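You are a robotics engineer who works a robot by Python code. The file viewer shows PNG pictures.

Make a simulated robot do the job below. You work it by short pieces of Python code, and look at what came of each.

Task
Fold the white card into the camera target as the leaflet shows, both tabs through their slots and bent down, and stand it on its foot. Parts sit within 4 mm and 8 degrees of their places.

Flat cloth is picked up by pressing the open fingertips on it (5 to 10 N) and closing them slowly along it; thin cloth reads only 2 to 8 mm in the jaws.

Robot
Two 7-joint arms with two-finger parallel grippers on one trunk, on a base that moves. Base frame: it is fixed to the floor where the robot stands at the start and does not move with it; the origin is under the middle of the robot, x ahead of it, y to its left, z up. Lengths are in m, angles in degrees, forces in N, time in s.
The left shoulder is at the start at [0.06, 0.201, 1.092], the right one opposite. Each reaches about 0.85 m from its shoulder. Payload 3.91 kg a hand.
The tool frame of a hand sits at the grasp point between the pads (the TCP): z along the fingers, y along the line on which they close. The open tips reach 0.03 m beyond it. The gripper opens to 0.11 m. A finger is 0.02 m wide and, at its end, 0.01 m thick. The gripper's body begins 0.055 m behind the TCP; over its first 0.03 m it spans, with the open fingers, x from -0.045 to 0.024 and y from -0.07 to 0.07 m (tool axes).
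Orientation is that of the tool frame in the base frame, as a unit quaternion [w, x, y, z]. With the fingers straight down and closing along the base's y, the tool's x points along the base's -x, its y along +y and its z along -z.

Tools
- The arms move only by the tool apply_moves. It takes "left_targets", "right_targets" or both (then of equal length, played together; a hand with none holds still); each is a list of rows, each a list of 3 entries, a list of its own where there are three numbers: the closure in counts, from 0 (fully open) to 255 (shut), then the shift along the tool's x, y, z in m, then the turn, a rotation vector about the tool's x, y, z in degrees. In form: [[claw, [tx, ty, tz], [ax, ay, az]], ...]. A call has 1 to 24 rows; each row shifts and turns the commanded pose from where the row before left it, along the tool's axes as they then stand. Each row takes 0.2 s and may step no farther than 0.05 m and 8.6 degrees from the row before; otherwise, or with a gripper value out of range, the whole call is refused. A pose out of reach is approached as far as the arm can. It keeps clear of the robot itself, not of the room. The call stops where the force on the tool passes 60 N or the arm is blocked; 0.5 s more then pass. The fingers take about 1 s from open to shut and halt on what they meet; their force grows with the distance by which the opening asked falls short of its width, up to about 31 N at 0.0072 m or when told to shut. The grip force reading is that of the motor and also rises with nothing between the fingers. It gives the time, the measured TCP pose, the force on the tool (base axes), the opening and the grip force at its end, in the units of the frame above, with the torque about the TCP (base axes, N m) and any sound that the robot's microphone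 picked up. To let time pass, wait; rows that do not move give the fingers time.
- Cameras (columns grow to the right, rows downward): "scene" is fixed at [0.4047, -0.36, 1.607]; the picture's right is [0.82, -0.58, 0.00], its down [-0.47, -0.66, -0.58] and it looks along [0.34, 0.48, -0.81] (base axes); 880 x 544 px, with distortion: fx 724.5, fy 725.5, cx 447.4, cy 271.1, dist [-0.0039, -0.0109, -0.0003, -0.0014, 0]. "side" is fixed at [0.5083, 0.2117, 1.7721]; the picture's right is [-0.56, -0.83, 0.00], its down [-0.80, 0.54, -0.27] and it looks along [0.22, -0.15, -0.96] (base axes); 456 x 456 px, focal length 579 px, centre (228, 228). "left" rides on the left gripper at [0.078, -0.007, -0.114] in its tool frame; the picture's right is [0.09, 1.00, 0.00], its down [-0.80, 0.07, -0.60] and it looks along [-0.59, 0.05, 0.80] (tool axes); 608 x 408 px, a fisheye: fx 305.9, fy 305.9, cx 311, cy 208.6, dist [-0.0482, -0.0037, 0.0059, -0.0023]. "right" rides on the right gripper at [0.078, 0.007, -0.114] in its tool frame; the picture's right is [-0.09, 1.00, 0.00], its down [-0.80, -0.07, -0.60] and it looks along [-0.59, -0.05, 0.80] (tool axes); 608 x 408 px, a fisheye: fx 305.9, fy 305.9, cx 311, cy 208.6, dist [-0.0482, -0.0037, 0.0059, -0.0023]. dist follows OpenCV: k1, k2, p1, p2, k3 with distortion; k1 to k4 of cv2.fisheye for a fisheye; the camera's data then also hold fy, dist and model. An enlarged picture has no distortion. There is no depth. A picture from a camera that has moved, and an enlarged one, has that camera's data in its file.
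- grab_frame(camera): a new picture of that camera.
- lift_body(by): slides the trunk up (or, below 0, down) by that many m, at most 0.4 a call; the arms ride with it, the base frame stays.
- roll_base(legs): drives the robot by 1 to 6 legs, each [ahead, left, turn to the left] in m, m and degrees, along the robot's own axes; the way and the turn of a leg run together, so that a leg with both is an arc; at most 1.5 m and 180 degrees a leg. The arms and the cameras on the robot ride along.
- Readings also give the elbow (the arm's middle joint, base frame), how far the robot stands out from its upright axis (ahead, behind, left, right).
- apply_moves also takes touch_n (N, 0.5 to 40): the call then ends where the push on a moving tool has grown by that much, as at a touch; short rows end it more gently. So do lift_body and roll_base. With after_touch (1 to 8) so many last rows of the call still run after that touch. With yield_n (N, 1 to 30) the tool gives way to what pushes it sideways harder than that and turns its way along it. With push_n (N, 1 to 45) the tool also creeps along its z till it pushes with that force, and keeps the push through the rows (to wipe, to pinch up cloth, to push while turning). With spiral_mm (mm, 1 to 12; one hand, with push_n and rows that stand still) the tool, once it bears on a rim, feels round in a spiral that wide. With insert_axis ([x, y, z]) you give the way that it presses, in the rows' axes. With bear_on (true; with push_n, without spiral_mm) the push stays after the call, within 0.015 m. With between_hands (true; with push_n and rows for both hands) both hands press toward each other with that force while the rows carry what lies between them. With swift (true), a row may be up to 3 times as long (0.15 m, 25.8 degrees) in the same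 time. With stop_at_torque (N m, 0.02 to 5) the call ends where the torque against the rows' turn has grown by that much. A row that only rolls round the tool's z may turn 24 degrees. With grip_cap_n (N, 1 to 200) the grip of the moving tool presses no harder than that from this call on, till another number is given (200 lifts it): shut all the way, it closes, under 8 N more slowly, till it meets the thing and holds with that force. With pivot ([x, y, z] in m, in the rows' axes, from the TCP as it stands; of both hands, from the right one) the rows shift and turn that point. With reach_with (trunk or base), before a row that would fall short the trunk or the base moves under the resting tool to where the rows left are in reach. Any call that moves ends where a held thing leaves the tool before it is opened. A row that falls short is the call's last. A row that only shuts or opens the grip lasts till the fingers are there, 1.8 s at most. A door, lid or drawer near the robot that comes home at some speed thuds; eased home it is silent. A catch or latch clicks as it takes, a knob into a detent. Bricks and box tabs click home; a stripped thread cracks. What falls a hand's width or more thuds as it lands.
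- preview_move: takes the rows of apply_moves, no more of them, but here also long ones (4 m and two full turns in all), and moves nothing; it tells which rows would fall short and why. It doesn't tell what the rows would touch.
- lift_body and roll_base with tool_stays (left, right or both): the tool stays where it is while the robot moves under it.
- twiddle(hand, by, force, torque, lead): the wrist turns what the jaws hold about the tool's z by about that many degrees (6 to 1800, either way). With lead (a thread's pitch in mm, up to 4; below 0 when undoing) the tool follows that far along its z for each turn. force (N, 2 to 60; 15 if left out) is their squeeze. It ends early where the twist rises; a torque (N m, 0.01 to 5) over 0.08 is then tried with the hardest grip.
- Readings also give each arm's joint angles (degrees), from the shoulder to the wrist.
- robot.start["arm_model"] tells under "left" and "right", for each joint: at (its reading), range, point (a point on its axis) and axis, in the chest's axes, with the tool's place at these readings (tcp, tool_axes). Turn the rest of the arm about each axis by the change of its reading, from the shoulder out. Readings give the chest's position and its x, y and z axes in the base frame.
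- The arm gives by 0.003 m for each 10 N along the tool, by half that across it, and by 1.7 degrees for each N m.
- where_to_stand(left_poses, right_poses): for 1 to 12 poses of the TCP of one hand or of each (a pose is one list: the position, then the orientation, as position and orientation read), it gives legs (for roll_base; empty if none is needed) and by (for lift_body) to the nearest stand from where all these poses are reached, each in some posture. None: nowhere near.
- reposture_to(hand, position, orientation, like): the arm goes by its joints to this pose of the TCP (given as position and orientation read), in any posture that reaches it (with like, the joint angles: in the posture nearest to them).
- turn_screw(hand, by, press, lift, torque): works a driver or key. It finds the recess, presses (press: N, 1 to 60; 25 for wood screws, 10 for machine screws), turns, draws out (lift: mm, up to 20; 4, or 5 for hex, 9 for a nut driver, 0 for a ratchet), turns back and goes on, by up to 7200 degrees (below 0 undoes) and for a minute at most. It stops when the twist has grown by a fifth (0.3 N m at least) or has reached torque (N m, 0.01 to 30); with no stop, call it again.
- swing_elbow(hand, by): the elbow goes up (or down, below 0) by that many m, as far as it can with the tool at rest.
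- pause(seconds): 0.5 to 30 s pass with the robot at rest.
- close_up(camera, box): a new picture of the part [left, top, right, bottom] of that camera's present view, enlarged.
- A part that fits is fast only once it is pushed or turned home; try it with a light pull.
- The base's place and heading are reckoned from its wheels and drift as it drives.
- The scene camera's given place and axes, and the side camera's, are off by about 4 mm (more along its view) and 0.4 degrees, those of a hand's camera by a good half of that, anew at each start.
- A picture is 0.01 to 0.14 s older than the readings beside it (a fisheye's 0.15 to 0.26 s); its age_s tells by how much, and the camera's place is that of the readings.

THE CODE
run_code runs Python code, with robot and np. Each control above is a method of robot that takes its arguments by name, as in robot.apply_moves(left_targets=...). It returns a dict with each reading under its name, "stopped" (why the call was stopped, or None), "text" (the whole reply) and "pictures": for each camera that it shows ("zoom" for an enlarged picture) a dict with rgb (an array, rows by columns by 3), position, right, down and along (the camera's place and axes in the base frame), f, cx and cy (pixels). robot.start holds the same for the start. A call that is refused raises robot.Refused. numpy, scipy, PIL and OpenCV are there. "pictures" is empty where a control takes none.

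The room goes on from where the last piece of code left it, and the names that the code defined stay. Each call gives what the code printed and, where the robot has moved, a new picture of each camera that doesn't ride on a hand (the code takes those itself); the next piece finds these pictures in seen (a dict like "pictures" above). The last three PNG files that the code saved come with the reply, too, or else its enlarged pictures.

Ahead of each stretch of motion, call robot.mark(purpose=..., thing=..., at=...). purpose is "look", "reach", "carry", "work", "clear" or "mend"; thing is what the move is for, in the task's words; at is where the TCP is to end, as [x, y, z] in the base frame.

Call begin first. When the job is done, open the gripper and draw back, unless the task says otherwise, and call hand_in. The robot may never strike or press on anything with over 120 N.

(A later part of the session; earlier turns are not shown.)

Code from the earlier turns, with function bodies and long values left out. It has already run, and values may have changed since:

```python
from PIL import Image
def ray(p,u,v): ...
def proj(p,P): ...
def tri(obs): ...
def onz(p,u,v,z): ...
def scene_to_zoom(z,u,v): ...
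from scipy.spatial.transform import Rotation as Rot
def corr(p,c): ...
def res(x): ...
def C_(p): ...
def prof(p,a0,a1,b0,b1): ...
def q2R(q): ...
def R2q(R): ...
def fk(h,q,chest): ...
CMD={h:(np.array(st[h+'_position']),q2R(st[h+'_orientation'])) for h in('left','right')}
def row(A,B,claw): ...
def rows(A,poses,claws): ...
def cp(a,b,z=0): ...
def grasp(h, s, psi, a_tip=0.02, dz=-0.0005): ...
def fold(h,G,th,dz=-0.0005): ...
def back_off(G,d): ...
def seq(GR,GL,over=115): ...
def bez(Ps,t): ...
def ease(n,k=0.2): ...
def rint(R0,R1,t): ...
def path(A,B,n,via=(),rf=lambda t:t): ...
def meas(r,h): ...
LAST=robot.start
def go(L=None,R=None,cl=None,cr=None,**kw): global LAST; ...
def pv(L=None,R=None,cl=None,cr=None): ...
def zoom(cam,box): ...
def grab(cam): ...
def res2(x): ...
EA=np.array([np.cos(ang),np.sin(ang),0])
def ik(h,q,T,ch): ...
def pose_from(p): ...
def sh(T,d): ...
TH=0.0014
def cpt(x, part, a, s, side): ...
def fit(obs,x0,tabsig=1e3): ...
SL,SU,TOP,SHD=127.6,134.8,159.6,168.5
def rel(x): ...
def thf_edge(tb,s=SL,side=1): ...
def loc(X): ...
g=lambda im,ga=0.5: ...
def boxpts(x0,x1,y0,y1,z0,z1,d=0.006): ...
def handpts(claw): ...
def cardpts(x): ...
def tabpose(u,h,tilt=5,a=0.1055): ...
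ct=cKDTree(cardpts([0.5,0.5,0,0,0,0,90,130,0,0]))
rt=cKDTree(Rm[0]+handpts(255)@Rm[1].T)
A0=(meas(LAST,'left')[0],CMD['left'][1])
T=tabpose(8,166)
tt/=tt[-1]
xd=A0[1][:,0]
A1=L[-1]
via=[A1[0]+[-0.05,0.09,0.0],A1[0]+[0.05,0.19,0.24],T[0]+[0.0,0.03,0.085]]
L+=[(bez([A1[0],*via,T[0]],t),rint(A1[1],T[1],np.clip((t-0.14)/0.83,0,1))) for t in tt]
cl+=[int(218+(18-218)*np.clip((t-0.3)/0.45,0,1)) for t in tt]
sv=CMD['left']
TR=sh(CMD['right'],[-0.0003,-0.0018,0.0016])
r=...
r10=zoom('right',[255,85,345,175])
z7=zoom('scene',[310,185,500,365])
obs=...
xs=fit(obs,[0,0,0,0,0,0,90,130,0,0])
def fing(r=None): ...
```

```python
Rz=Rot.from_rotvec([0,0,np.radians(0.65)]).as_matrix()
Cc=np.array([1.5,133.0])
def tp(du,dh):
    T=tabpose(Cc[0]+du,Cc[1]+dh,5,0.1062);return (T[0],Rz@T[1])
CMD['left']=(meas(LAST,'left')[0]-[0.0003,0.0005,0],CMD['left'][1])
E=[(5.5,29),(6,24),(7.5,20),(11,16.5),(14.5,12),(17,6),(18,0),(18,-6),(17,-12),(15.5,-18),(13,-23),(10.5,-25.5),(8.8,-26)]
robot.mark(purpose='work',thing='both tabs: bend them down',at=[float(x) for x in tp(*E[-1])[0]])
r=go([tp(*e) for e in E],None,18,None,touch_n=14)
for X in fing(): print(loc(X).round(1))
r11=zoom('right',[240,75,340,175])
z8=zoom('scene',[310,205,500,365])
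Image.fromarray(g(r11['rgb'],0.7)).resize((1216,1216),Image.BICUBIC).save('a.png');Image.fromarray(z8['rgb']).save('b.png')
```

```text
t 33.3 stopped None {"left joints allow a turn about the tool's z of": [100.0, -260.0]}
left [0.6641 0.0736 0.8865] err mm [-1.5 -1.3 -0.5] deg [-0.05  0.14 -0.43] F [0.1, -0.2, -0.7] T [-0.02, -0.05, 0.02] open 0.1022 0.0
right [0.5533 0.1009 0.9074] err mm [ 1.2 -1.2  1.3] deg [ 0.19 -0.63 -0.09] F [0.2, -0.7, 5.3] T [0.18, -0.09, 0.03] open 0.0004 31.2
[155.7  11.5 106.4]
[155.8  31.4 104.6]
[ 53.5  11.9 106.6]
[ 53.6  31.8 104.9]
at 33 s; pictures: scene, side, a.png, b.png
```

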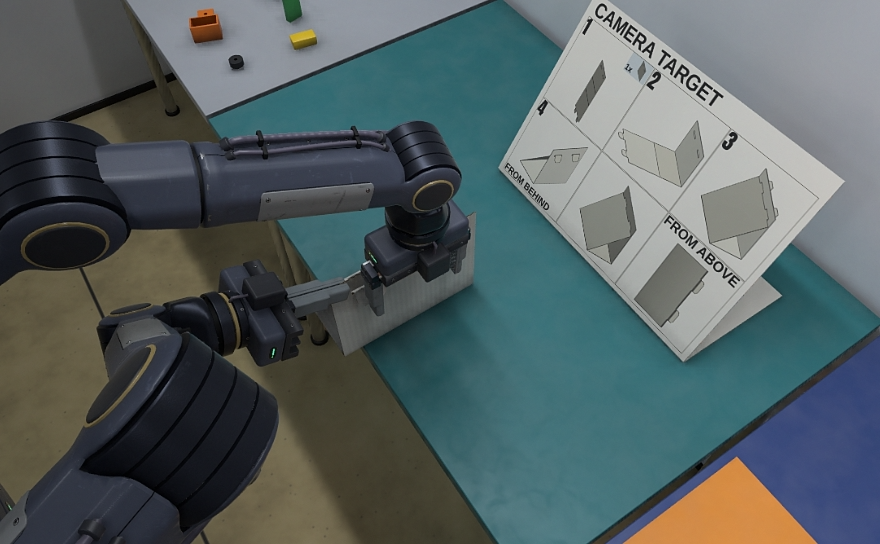

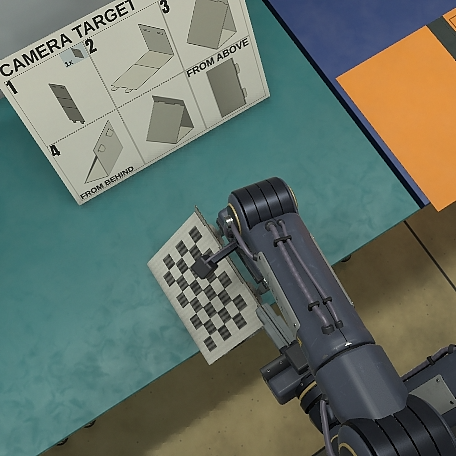

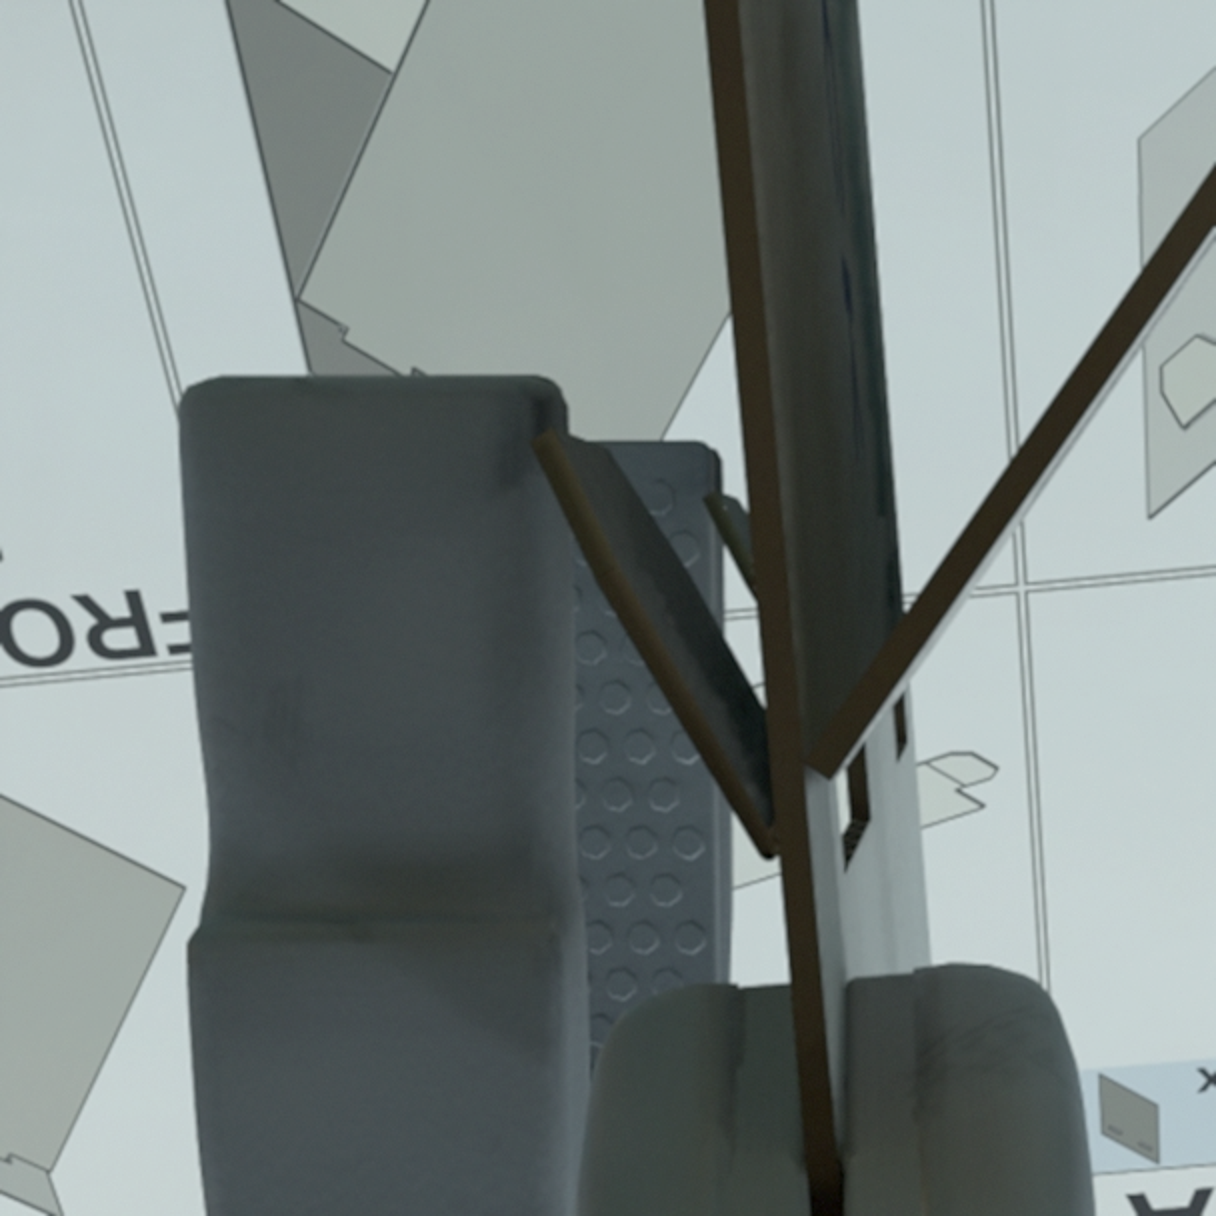

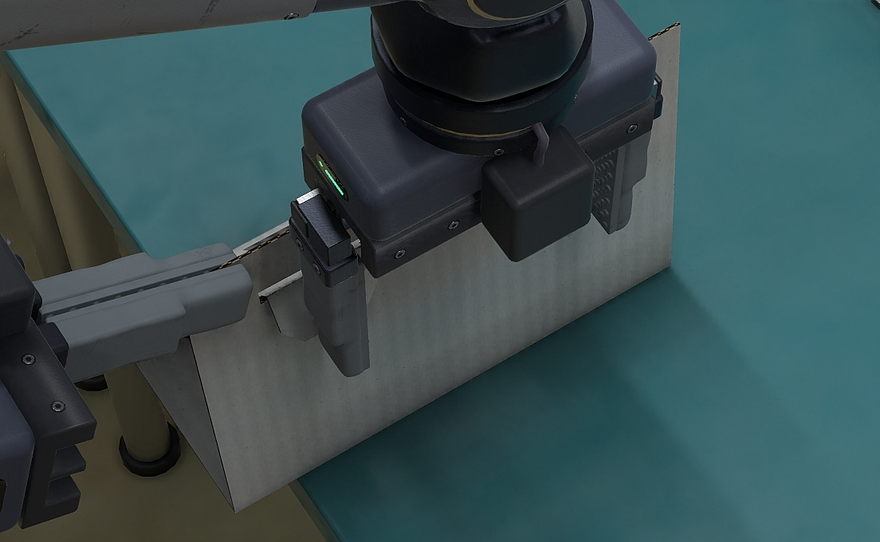

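```python
def tabang(p,pN,pF,ref,k=2):
    # outer tip corners (near side) of both tabs; ref: slot's upper near corner; all in the back's frame
    q=C_(p);x=xs
    o=cpt(x,'b',0,0,0);ea=cpt(x,'b',1000,0,0)-o;es=cpt(x,'b',0,1000,0)-o;eu=(cpt(x,'b',0,0,-1)-cpt(x,'b',0,0,1))/TH
    q0=C_(r10)
    for key in('position','right','down','along'): q[key]=q0[key]
    def hit(uv,a):
        oo,d=ray(q,uv[0]/k,uv[1]/k);oo=oo-np.array([.002,-.0003,-.0003]);t=(a/1000-(oo-o)@ea)/(d@ea);X=oo+t*d-o;return np.array([X@eu,X@es])*1000
    off=hit(ref,28)-[-0.7,SU]
    c=cpt(x,'t',50,0,0)-o;c=np.array([c@eu,c@es])*1000
    for nm,uv,a in(('near',pN,37),('far',pF,147)):
        v=hit(uv,a)-off-c;print(nm,'tip',(v+c).round(1),'len',np.linalg.norm(v).round(1),'below level',(-np.degrees(np.arctan2(v[1],v[0]))+1.67).round(1))
    print('crease',c.round(1),'off',off.round(2))
tabang(r11,(529,443),(703,496),(847,871))
E=[(11.5,-26),(15,-25.5),(18,-25),(19.5,-25)]
r=go([tp(*e) for e in E],None,18,None)
for X in fing(): print(loc(X).round(1))
r12=zoom('right',[240,75,340,175])
Image.fromarray(g(r12['rgb'],0.7)).resize((1216,1216),Image.BICUBIC).save('a.png')
```

```text
near tip [ 14.5 112.2] len 24.2 below level 64.0
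far tip [ 14.3 111.8] len 24.5 below level 64.8
crease [  3.2 133.6] off [-0.1  -0.05]
t 34.4 stopped None {"left joints allow a turn about the tool's z of": [100.0, -260.0]}
left [0.6641 0.0605 0.8882] err mm [-1.2 -3.7  0.2] deg [ 0.11  0.14 -0.35] F [0.7, -0.3, 0.7] T [0.02, -0.01, -0.02] open 0.1022 0.0
right [0.5533 0.1009 0.9074] err mm [ 1.2 -1.2  1.3] deg [ 0.19 -0.63 -0.09] F [-0.3, 0.0, 6.7] T [0.13, -0.08, -0.03] open 0.0004 31.2
[156.   24.4 108.1]
[156.1  44.3 106.3]
[ 53.8  24.9 108.3]
[ 53.9  44.9 106.6]
at 34 s; pictures: scene, side, a.png
```

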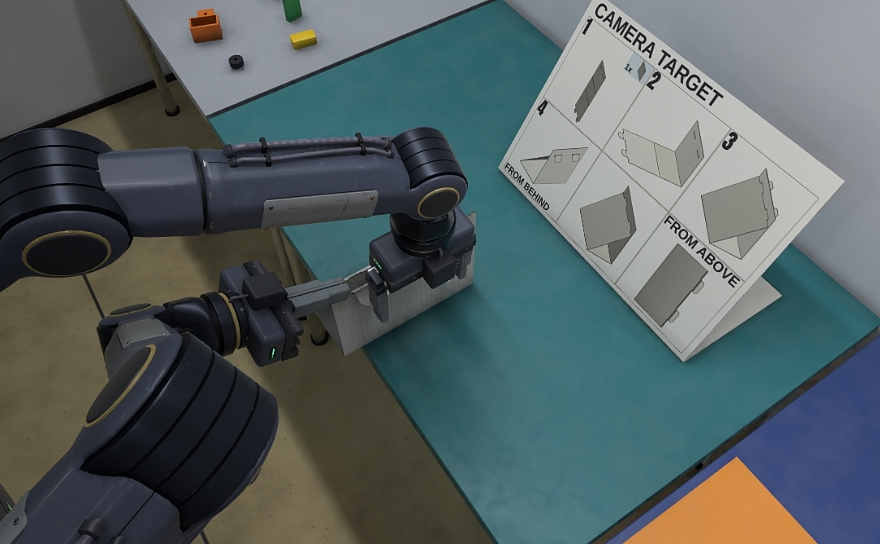

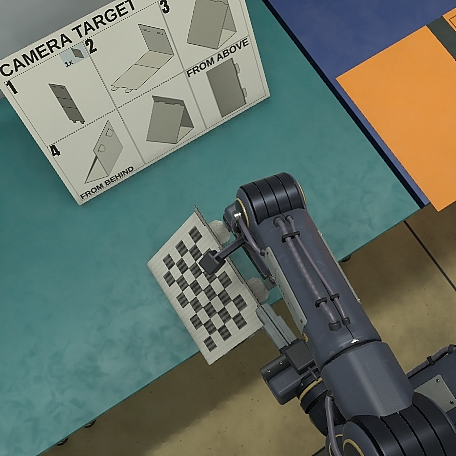

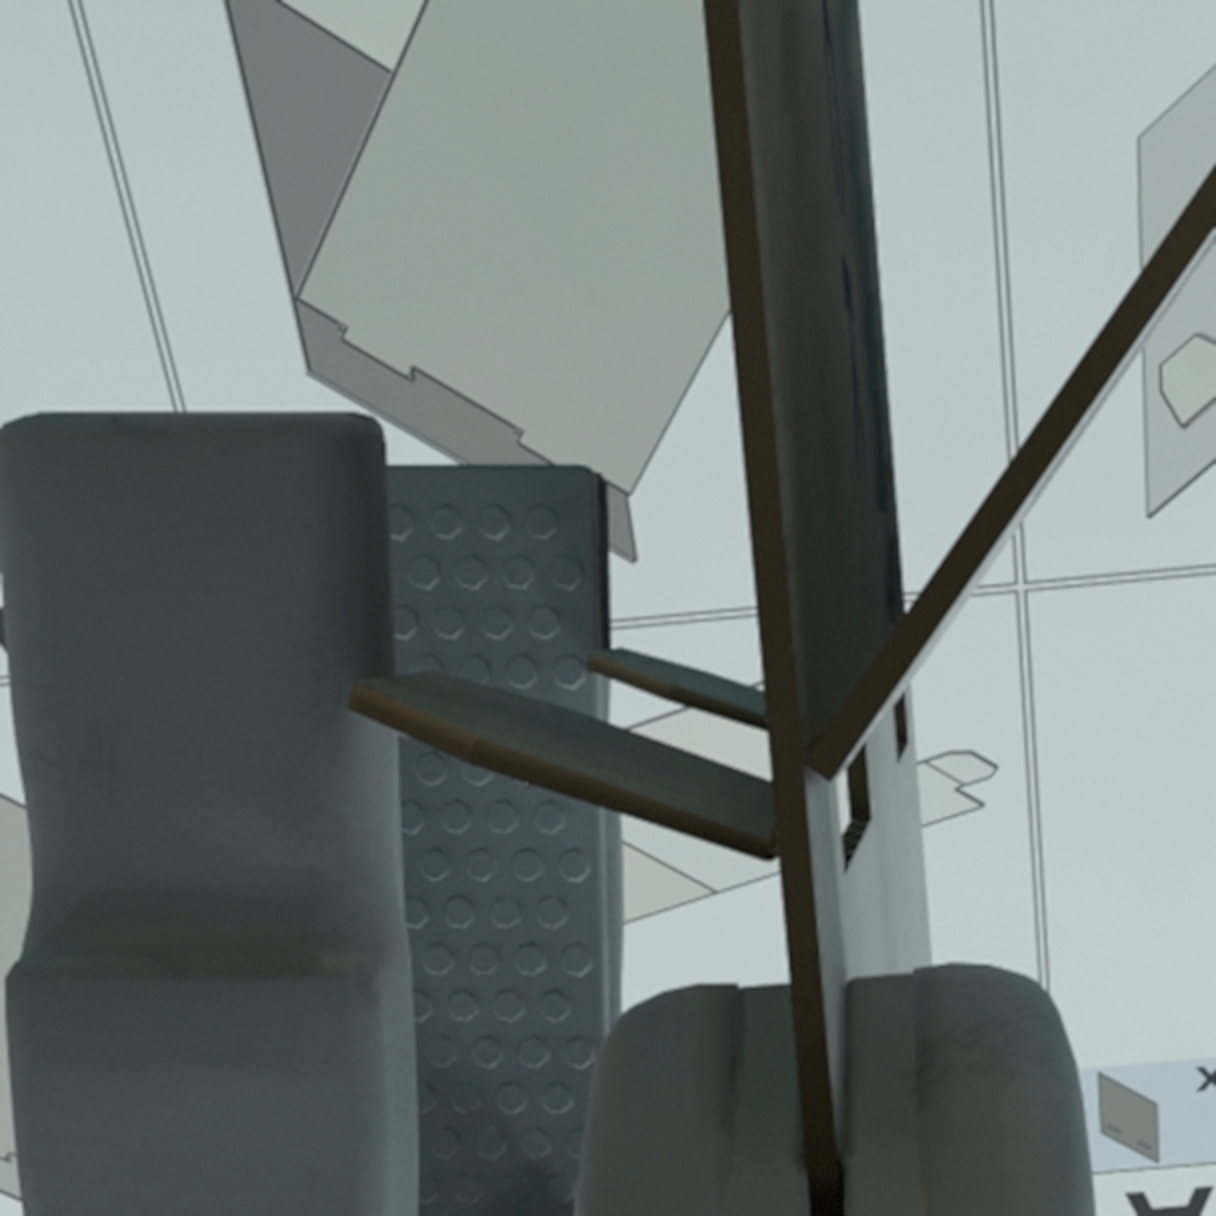

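```python
tabang(r12,(347,704),(586,666),(847,871))
l12=zoom('left',[170,115,270,215]);l13=zoom('left',[355,125,455,225])
Image.fromarray(g(np.hstack([l12['rgb'],l13['rgb']]),0.7)).save('a.png')
y12=zoom('side',[190,205,290,325])
Image.fromarray(y12['rgb']).resize((912,912),Image.BICUBIC).save('b.png')
```

```text
near tip [ 25.8 124.5] len 24.3 below level 23.6
far tip [ 25.7 124.7] len 24.2 below level 23.2
crease [  3.2 133.6] off [-0.1  -0.05]
at 34 s; pictures: a.png, b.png
```

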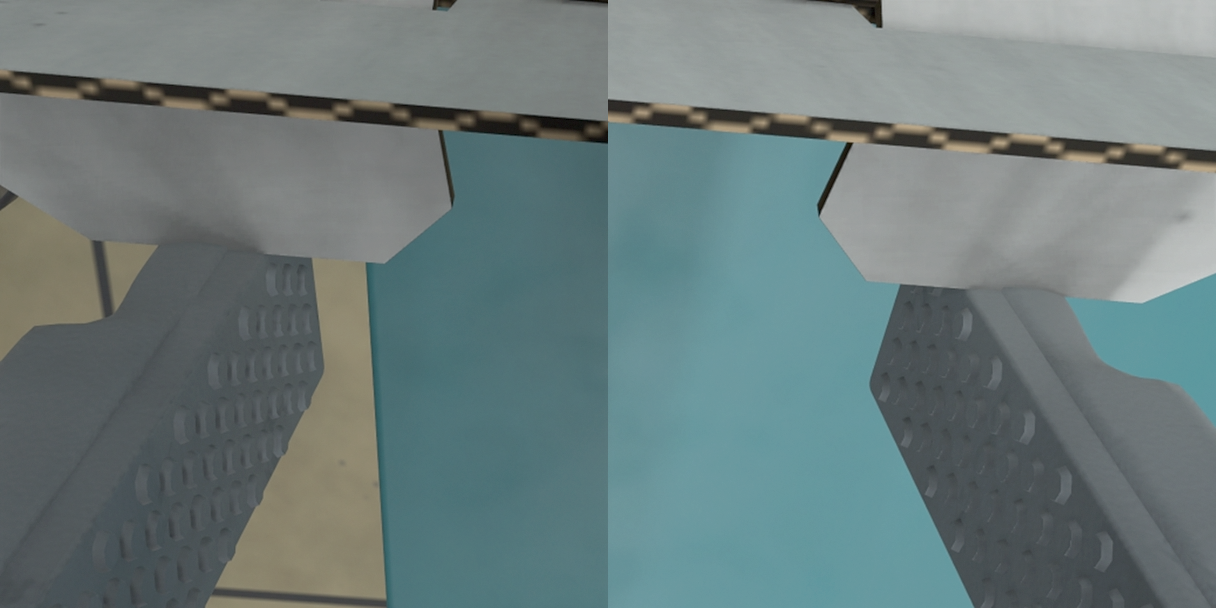

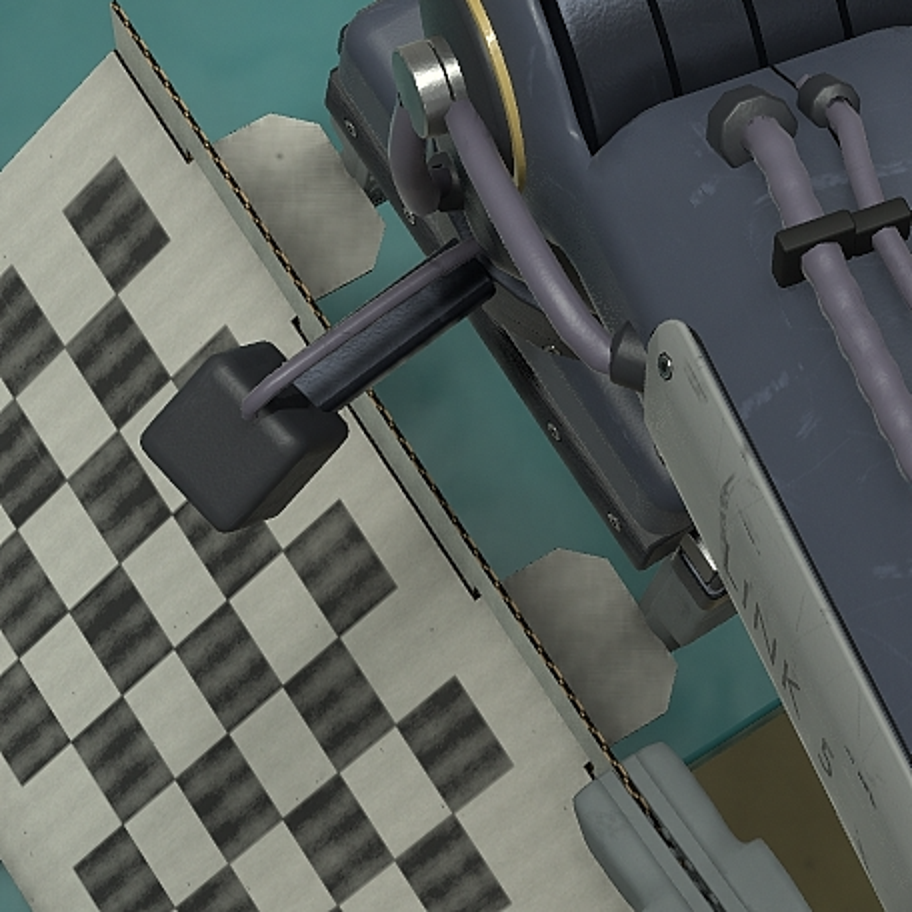

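```python
Rz=Rot.from_rotvec([0,0,np.radians(0.9)]).as_matrix()
def tp(du,dh,tilt=5):
    T=tabpose(Cc[0]+du,Cc[1]+dh,tilt,0.1062);return (T[0],Rz@T[1])
E=[(18,-28.5,5),(14.5,-31,5.5),(10,-30,6.5),(5.5,-26,8),(2,-22.5,9),(-0.3,-21,10),(-1.7,-20.5,10),(-2.7,-20.5,10),(-3.3,-20.5,10)]
robot.mark(purpose='work',thing='both tabs: press them flat to set the bend',at=[float(x) for x in tp(*E[-1])[0]])
r=go([tp(*e) for e in E],None,18,None,touch_n=5)
for X in fing(): print(loc(X).round(1))
r13=zoom('right',[240,75,340,175])
z8=zoom('scene',[310,205,500,365])
Image.fromarray(g(r13['rgb'],0.6)).resize((1216,1216),Image.BICUBIC).save('a.png');Image.fromarray(g(z8['rgb'],0.7)).save('b.png')
```

```text
t 35.9 stopped stopped in row 4 (left hand): the force on the tool changed by as much as was asked; the commanded pose now lies on the row's line, as far along as the tool got {"left joints allow a turn about the tool's z of": [100.0, -260.0], 'stopped in row 4 (left hand)': "the force on the tool changed by as much as was asked; the commanded pose now lies on the row's line, as far along as the tool got"}
left [0.6645 0.0679 0.8817] err mm [0. 0. 0.] deg [0. 0. 0.] F [0.6, -2.8, -1.0] T [0.0, -0.04, 0.08] open 0.1022 0.1
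right [0.5542 0.104  0.9069] err mm [2.1 1.9 0.8] deg [ 0.33 -0.63  0.71] F [-1.4, 1.1, 0.5] T [0.07, 0.04, 0.17] open 0.0004 31.0
[156.2  15.9 102. ]
[156.5  35.8  99.9]
[ 54.   17.6 101.9]
[54.3 37.5 99.8]
at 36 s; pictures: scene, side, a.png, b.png
```

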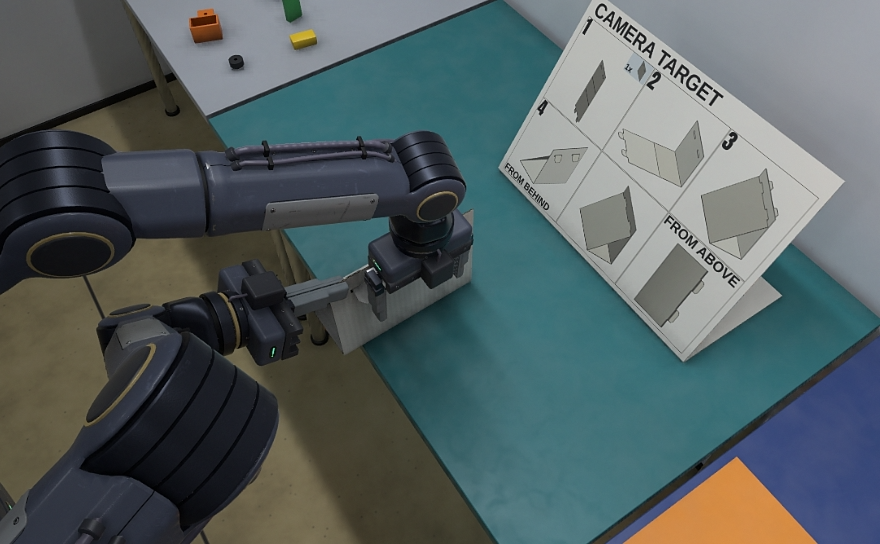

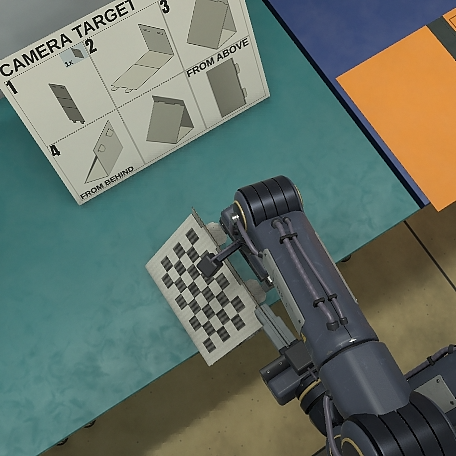

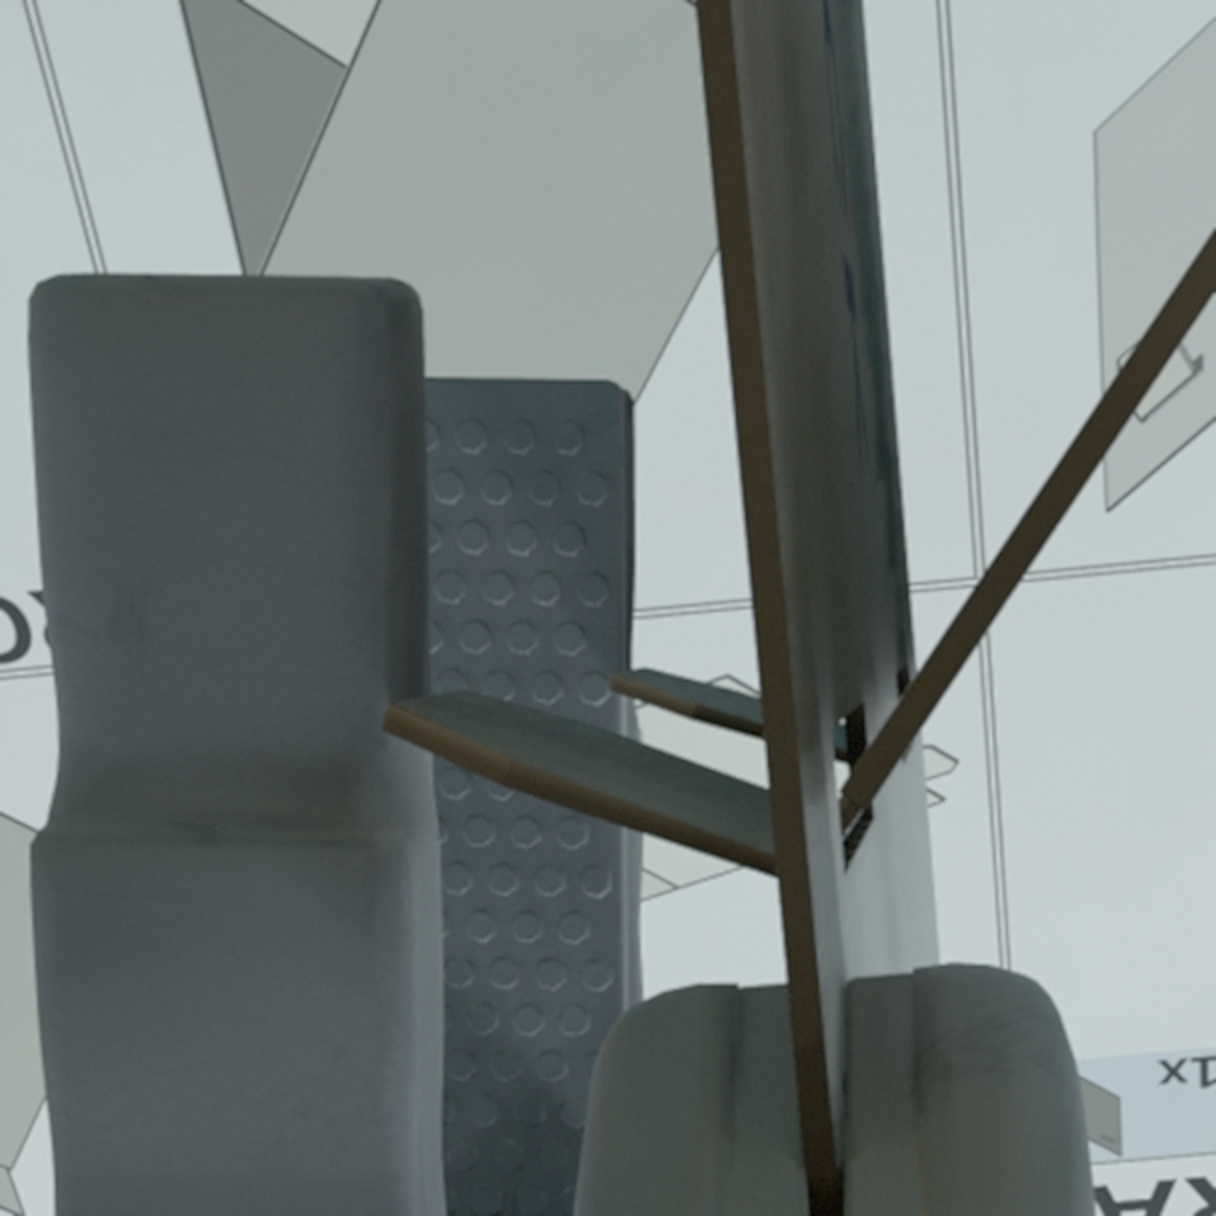

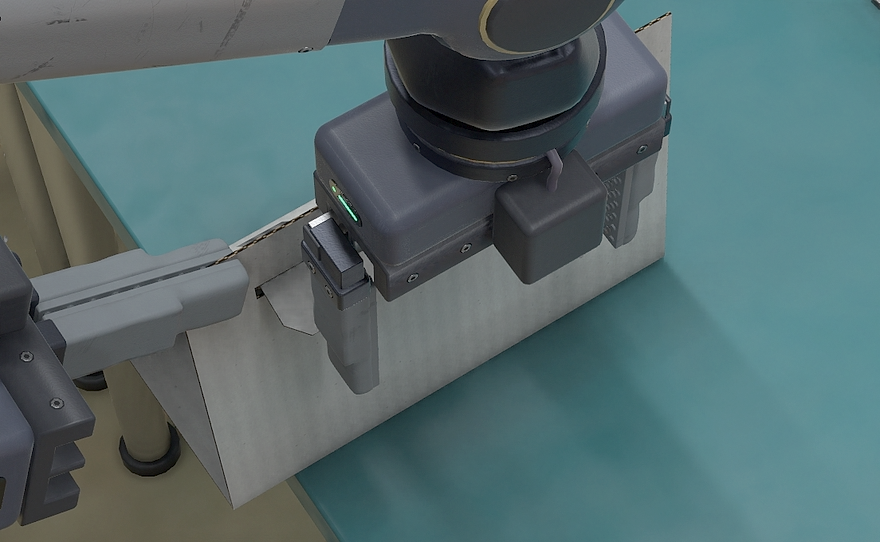

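```python
E=[(19,-30,6),(24,-27,6),(27,-20,6.5),(28,-10,7),(26.5,-1,7.5),(23,3,8),(20,3.5,8)]
robot.mark(purpose='mend',thing='both tabs: get the fingertips on top of them',at=[float(x) for x in tp(*E[-1])[0]])
r=go([tp(*e) for e in E],None,18,None)
for X in fing(): print(loc(X).round(1))
r14=zoom('right',[240,75,340,175])
z9=zoom('scene',[310,205,500,365])
y14=zoom('side',[135,200,305,370])
Image.fromarray(g(r14['rgb'],0.6)).resize((1216,1216),Image.BICUBIC).save('a.png');Image.fromarray(g(z9['rgb'],0.7)).resize((1760,1084),Image.BICUBIC).save('b.png')
Image.fromarray(y14['rgb']).resize((1368,1368),Image.BICUBIC).save('c.png')
```

```text
t 37.5 stopped None {"left joints allow a turn about the tool's z of": [100.0, -250.0]}
left [0.6652 0.0641 0.9141] err mm [-0.1  1.9 -1.7] deg [ 0.19 -0.04  0.04] F [-0.4, 0.9, 0.2] T [-0.01, -0.02, 0.0] open 0.1022 0.0
right [0.5535 0.103  0.9083] err mm [1.4 0.9 2.2] deg [ 0.34 -0.53  0.3 ] F [-0.5, -0.5, 1.2] T [0.07, 0.03, 0.04] open 0.0004 30.8
[156.9  18.7 134.9]
[157.3  38.5 132. ]
[ 54.8  20.3 134.8]
[ 55.1  40.1 132. ]
at 38 s; pictures: scene, side, a.png, b.png, c.png
```

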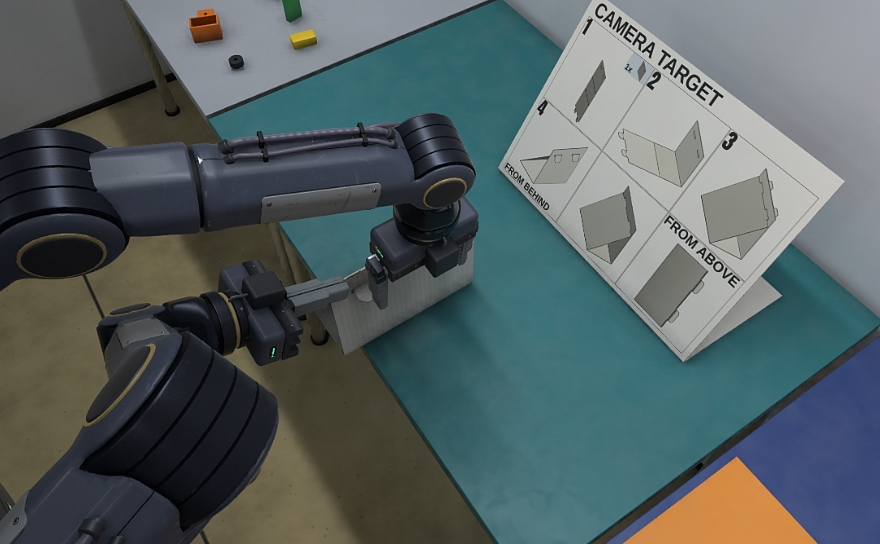

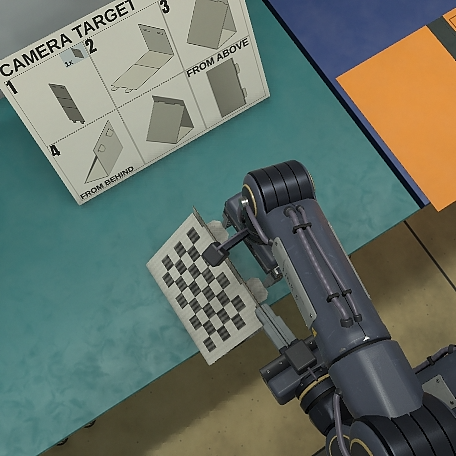

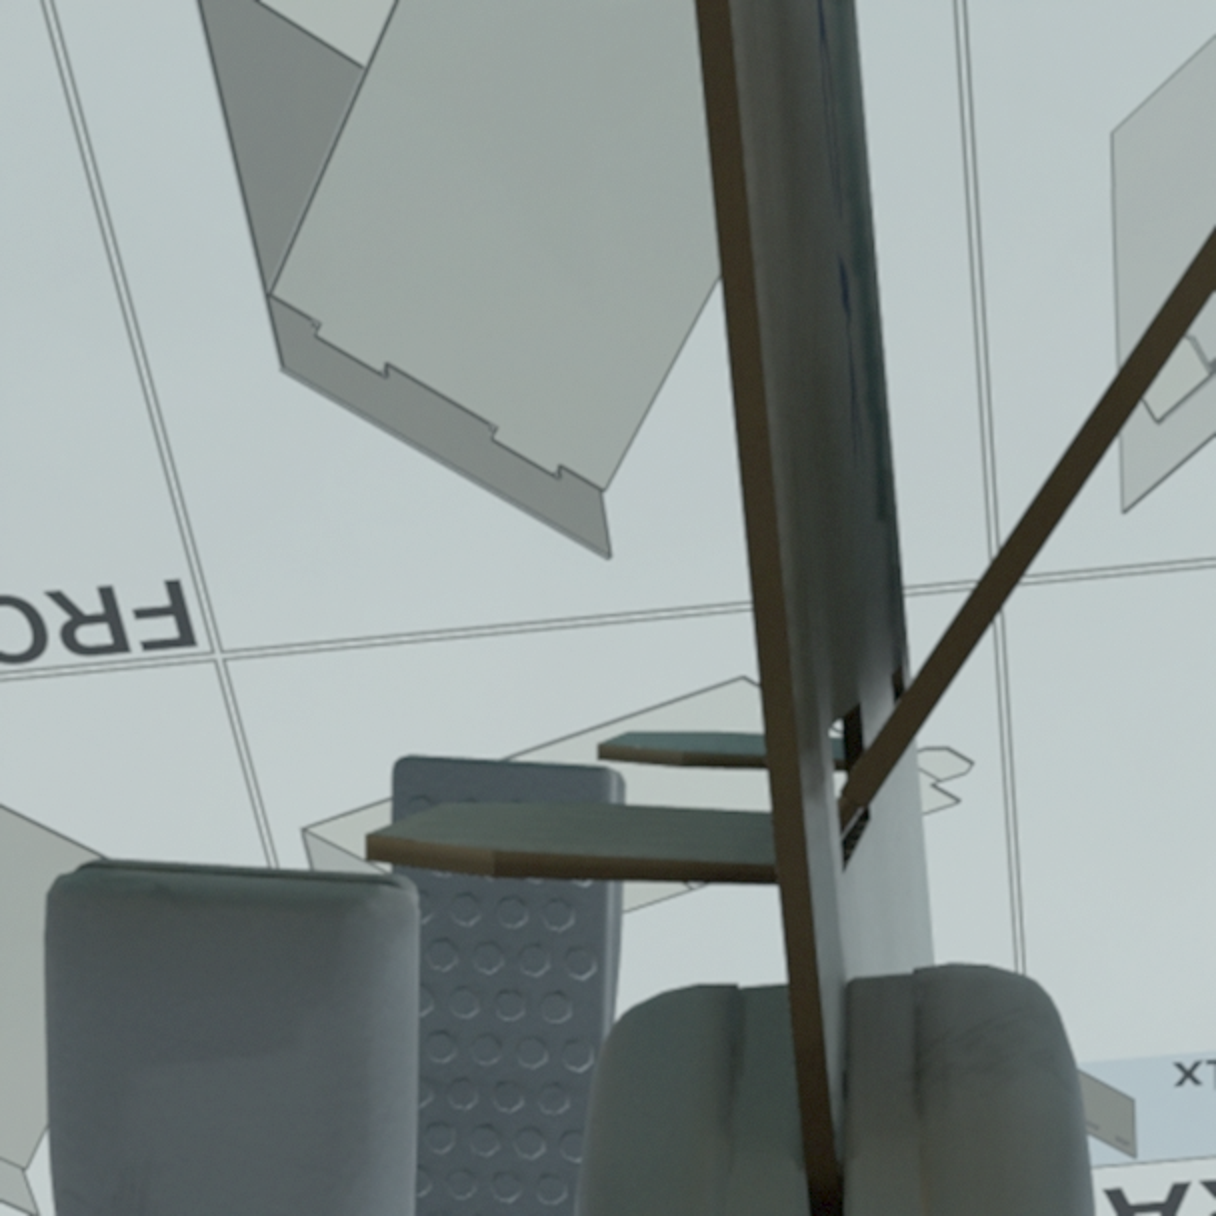

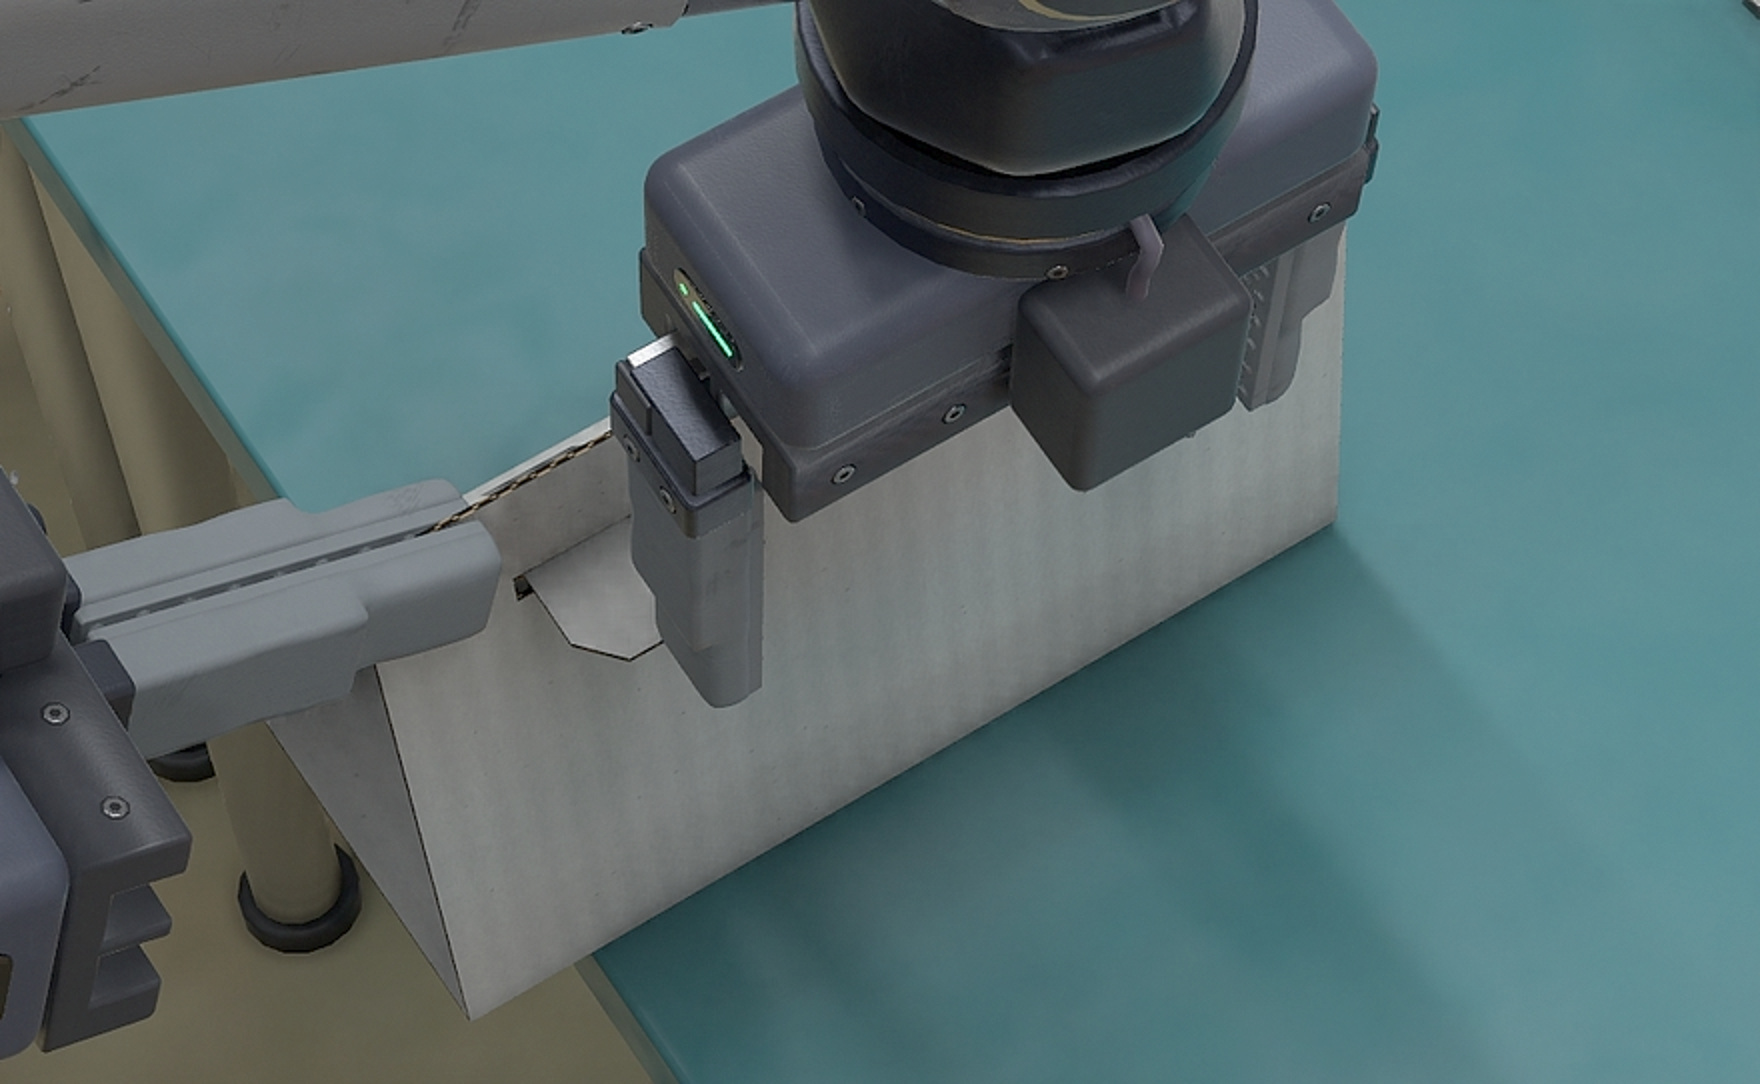

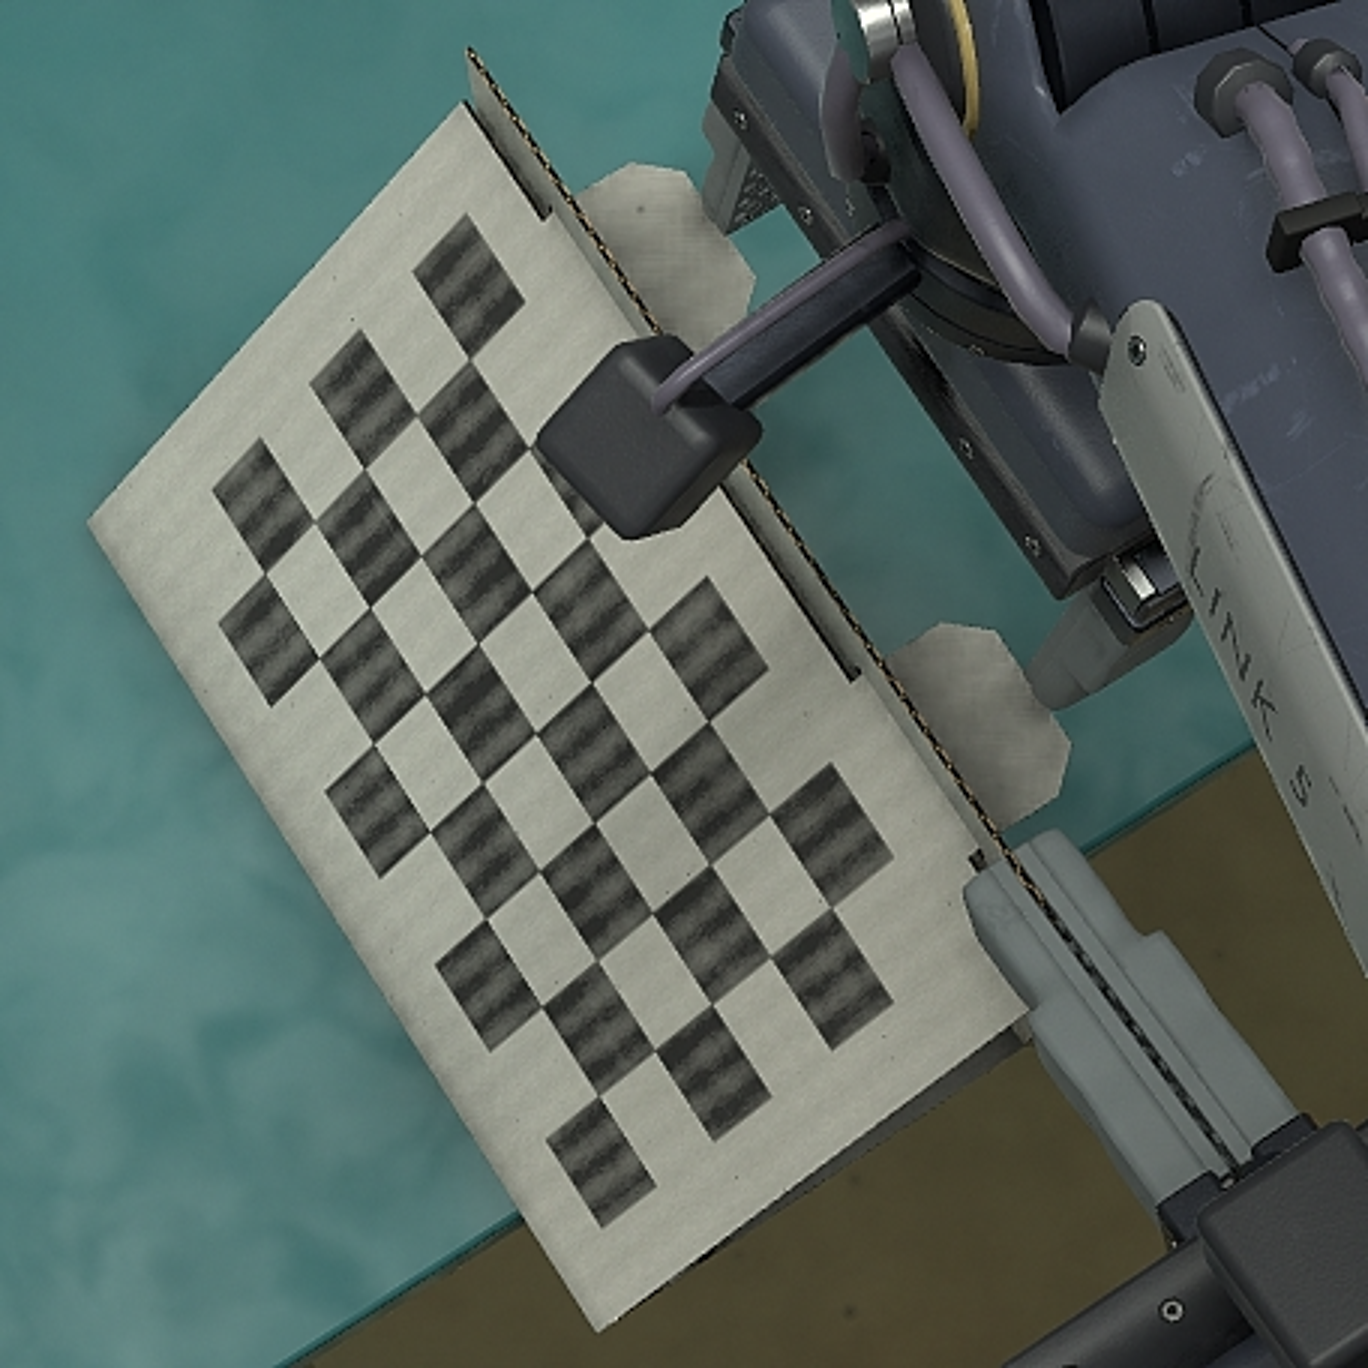

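```python
xs0=xs.copy()
obs=[(z9,u/2,v/2,*m) for u,v,*m in [(512,579,'b',28,SU,-1),(517,601,'b',28,SL,-1),(1335,522,'b',210,0,-1),(471,1019,'b',0,0,-1),(629,658,'t',37,24,-1)]]
obs+=[(y14,u/3,v/3,*m) for u,v,*m in [(467,50,'b',210,TOP,1),(461,103,'f',210,SHD,-1),(543,221,'f',180,SHD,-1),(850,684,'f',70,SHD,-1),(967,858,'f',30,SHD,-1),(87,524,'f',210,0,-1),(597,1332,'f',0,0,-1),(685,171,'t',173,24,-1),(756,278,'t',147,24,-1),(993,630,'t',63,24,-1),(1071,742,'t',37,24,-1)]]
obs+=[(r14,u/2,v/2,*m) for u,v,*m in [(846,871,'b',28,SU,1),(861,703,'b',72,SL,1),(367,861,'t',37,24,-1),(367,834,'t',37,24,1),(598,758,'t',147,24,-1),(839,794,'f',0,SHD,1),(862,813,'f',0,SHD,-1)]]
xs1=fit(obs,[0,0,0,0,0,0,90,130,55,55])
for a in(50,160): print('tip',loc(cpt(xs1,'t',a,24,-1)).round(1),'crease',loc(cpt(xs1,'t',a,0,0)).round(1),'top',loc(cpt(xs1,'b',a,TOP,-1)).round(1),'back at 112',loc(cpt(xs1,'b',a,112,-1)).round(1))
```

```text
x [  1.52   3.8    0.3    0.07  -0.54   0.81  90.04 129.51  58.7   60.25] 
sd [0.35 0.47 0.52 0.21 0.13 0.08 0.11 0.09 0.47 1.05] cam [ 1.8  1.6  0.1  0.  -0.  -0.   0.  -0.4  0.1] 
res [ 1. -1.  0. -0. -0. -1.  0.  1.  1. -0. -1.  1.  0. -0. -0.  1. -0. -0. -0. -1. -0. -0. -0. -0. -1.  1. -0.  1.  0.  0. -0.  0. -1.  0.  1. -0. -1. -0. -1.
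  0. -0.  0.  0.  0.  2.  0.]
tip [ 51.4  22.7 132.3] crease [ 51.   -1.2 135.1] top [ 50.8  -2.3 159.3] back at 112 [ 51.3  -2.3 111.7]
tip [161.4  21.  132.7] crease [161.   -2.7 136.2] top [160.8  -3.8 160.4] back at 112 [161.2  -3.8 112.8]
at 38 s; pictures: none, as the robot has not moved
```

```python
def ta(u,h,tilt,yaw):
    T=tabpose(u,h,tilt,0.1062);return (T[0],Rot.from_rotvec([0,0,np.radians(yaw)]).as_matrix()@T[1])
CMD['left']=sh(CMD['left'],[0,0,-0.001])
E=[(18,136,8,.9),(15.5,134.5,8,.9),(15,130.5,8.5,1),(13.8,126,9,1),(10.5,121.5,10,1.1),(5.6,118,11,1.2),(1.2,116,12,1.3),(-1.7,115,12,1.4),(-3.5,114.3,12,1.5),(-5,113.8,12,1.6)]
robot.mark(purpose='work',thing='both tabs: press them flat to set the bend',at=[float(x) for x in ta(*E[-1])[0]])
r=go([ta(*e) for e in E],None,18,None,touch_n=8)
for X in fing(): print(loc(X).round(1))
r15=zoom('right',[270,95,330,155])
l15=zoom('left',[170,80,460,240])
z8=zoom('scene',[310,205,500,365])
Image.fromarray(g(r15['rgb'],0.6)).resize((1216,1216),Image.BICUBIC).save('a.png');Image.fromarray(g(z8['rgb'],0.7)).save('b.png');Image.fromarray(l15['rgb']).save('c.png')
```

```text
t 39.9 stopped None {"left joints allow a turn about the tool's z of": [100.0, -250.0]}
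left [0.6646 0.0871 0.8906] err mm [-1.4  0.4 -1.5] deg [ 0.18  0.   -0.01] F [0.1, -3.3, 0.0] T [-0.13, 0.01, 0.19] open 0.1022 0.1
right [0.5533 0.1043 0.9088] err mm [1.2 2.2 2.7] deg [ 0.58 -0.63  0.75] F [-0.2, 4.0, 0.9] T [0.15, 0.02, 0.26] open 0.0004 31.4
[155.5  -6.8 112.4]
[156.   12.7 108.2]
[ 53.3  -4.  112.4]
[ 53.8  15.6 108.2]
at 40 s; pictures: scene, side, a.png, b.png, c.png
```

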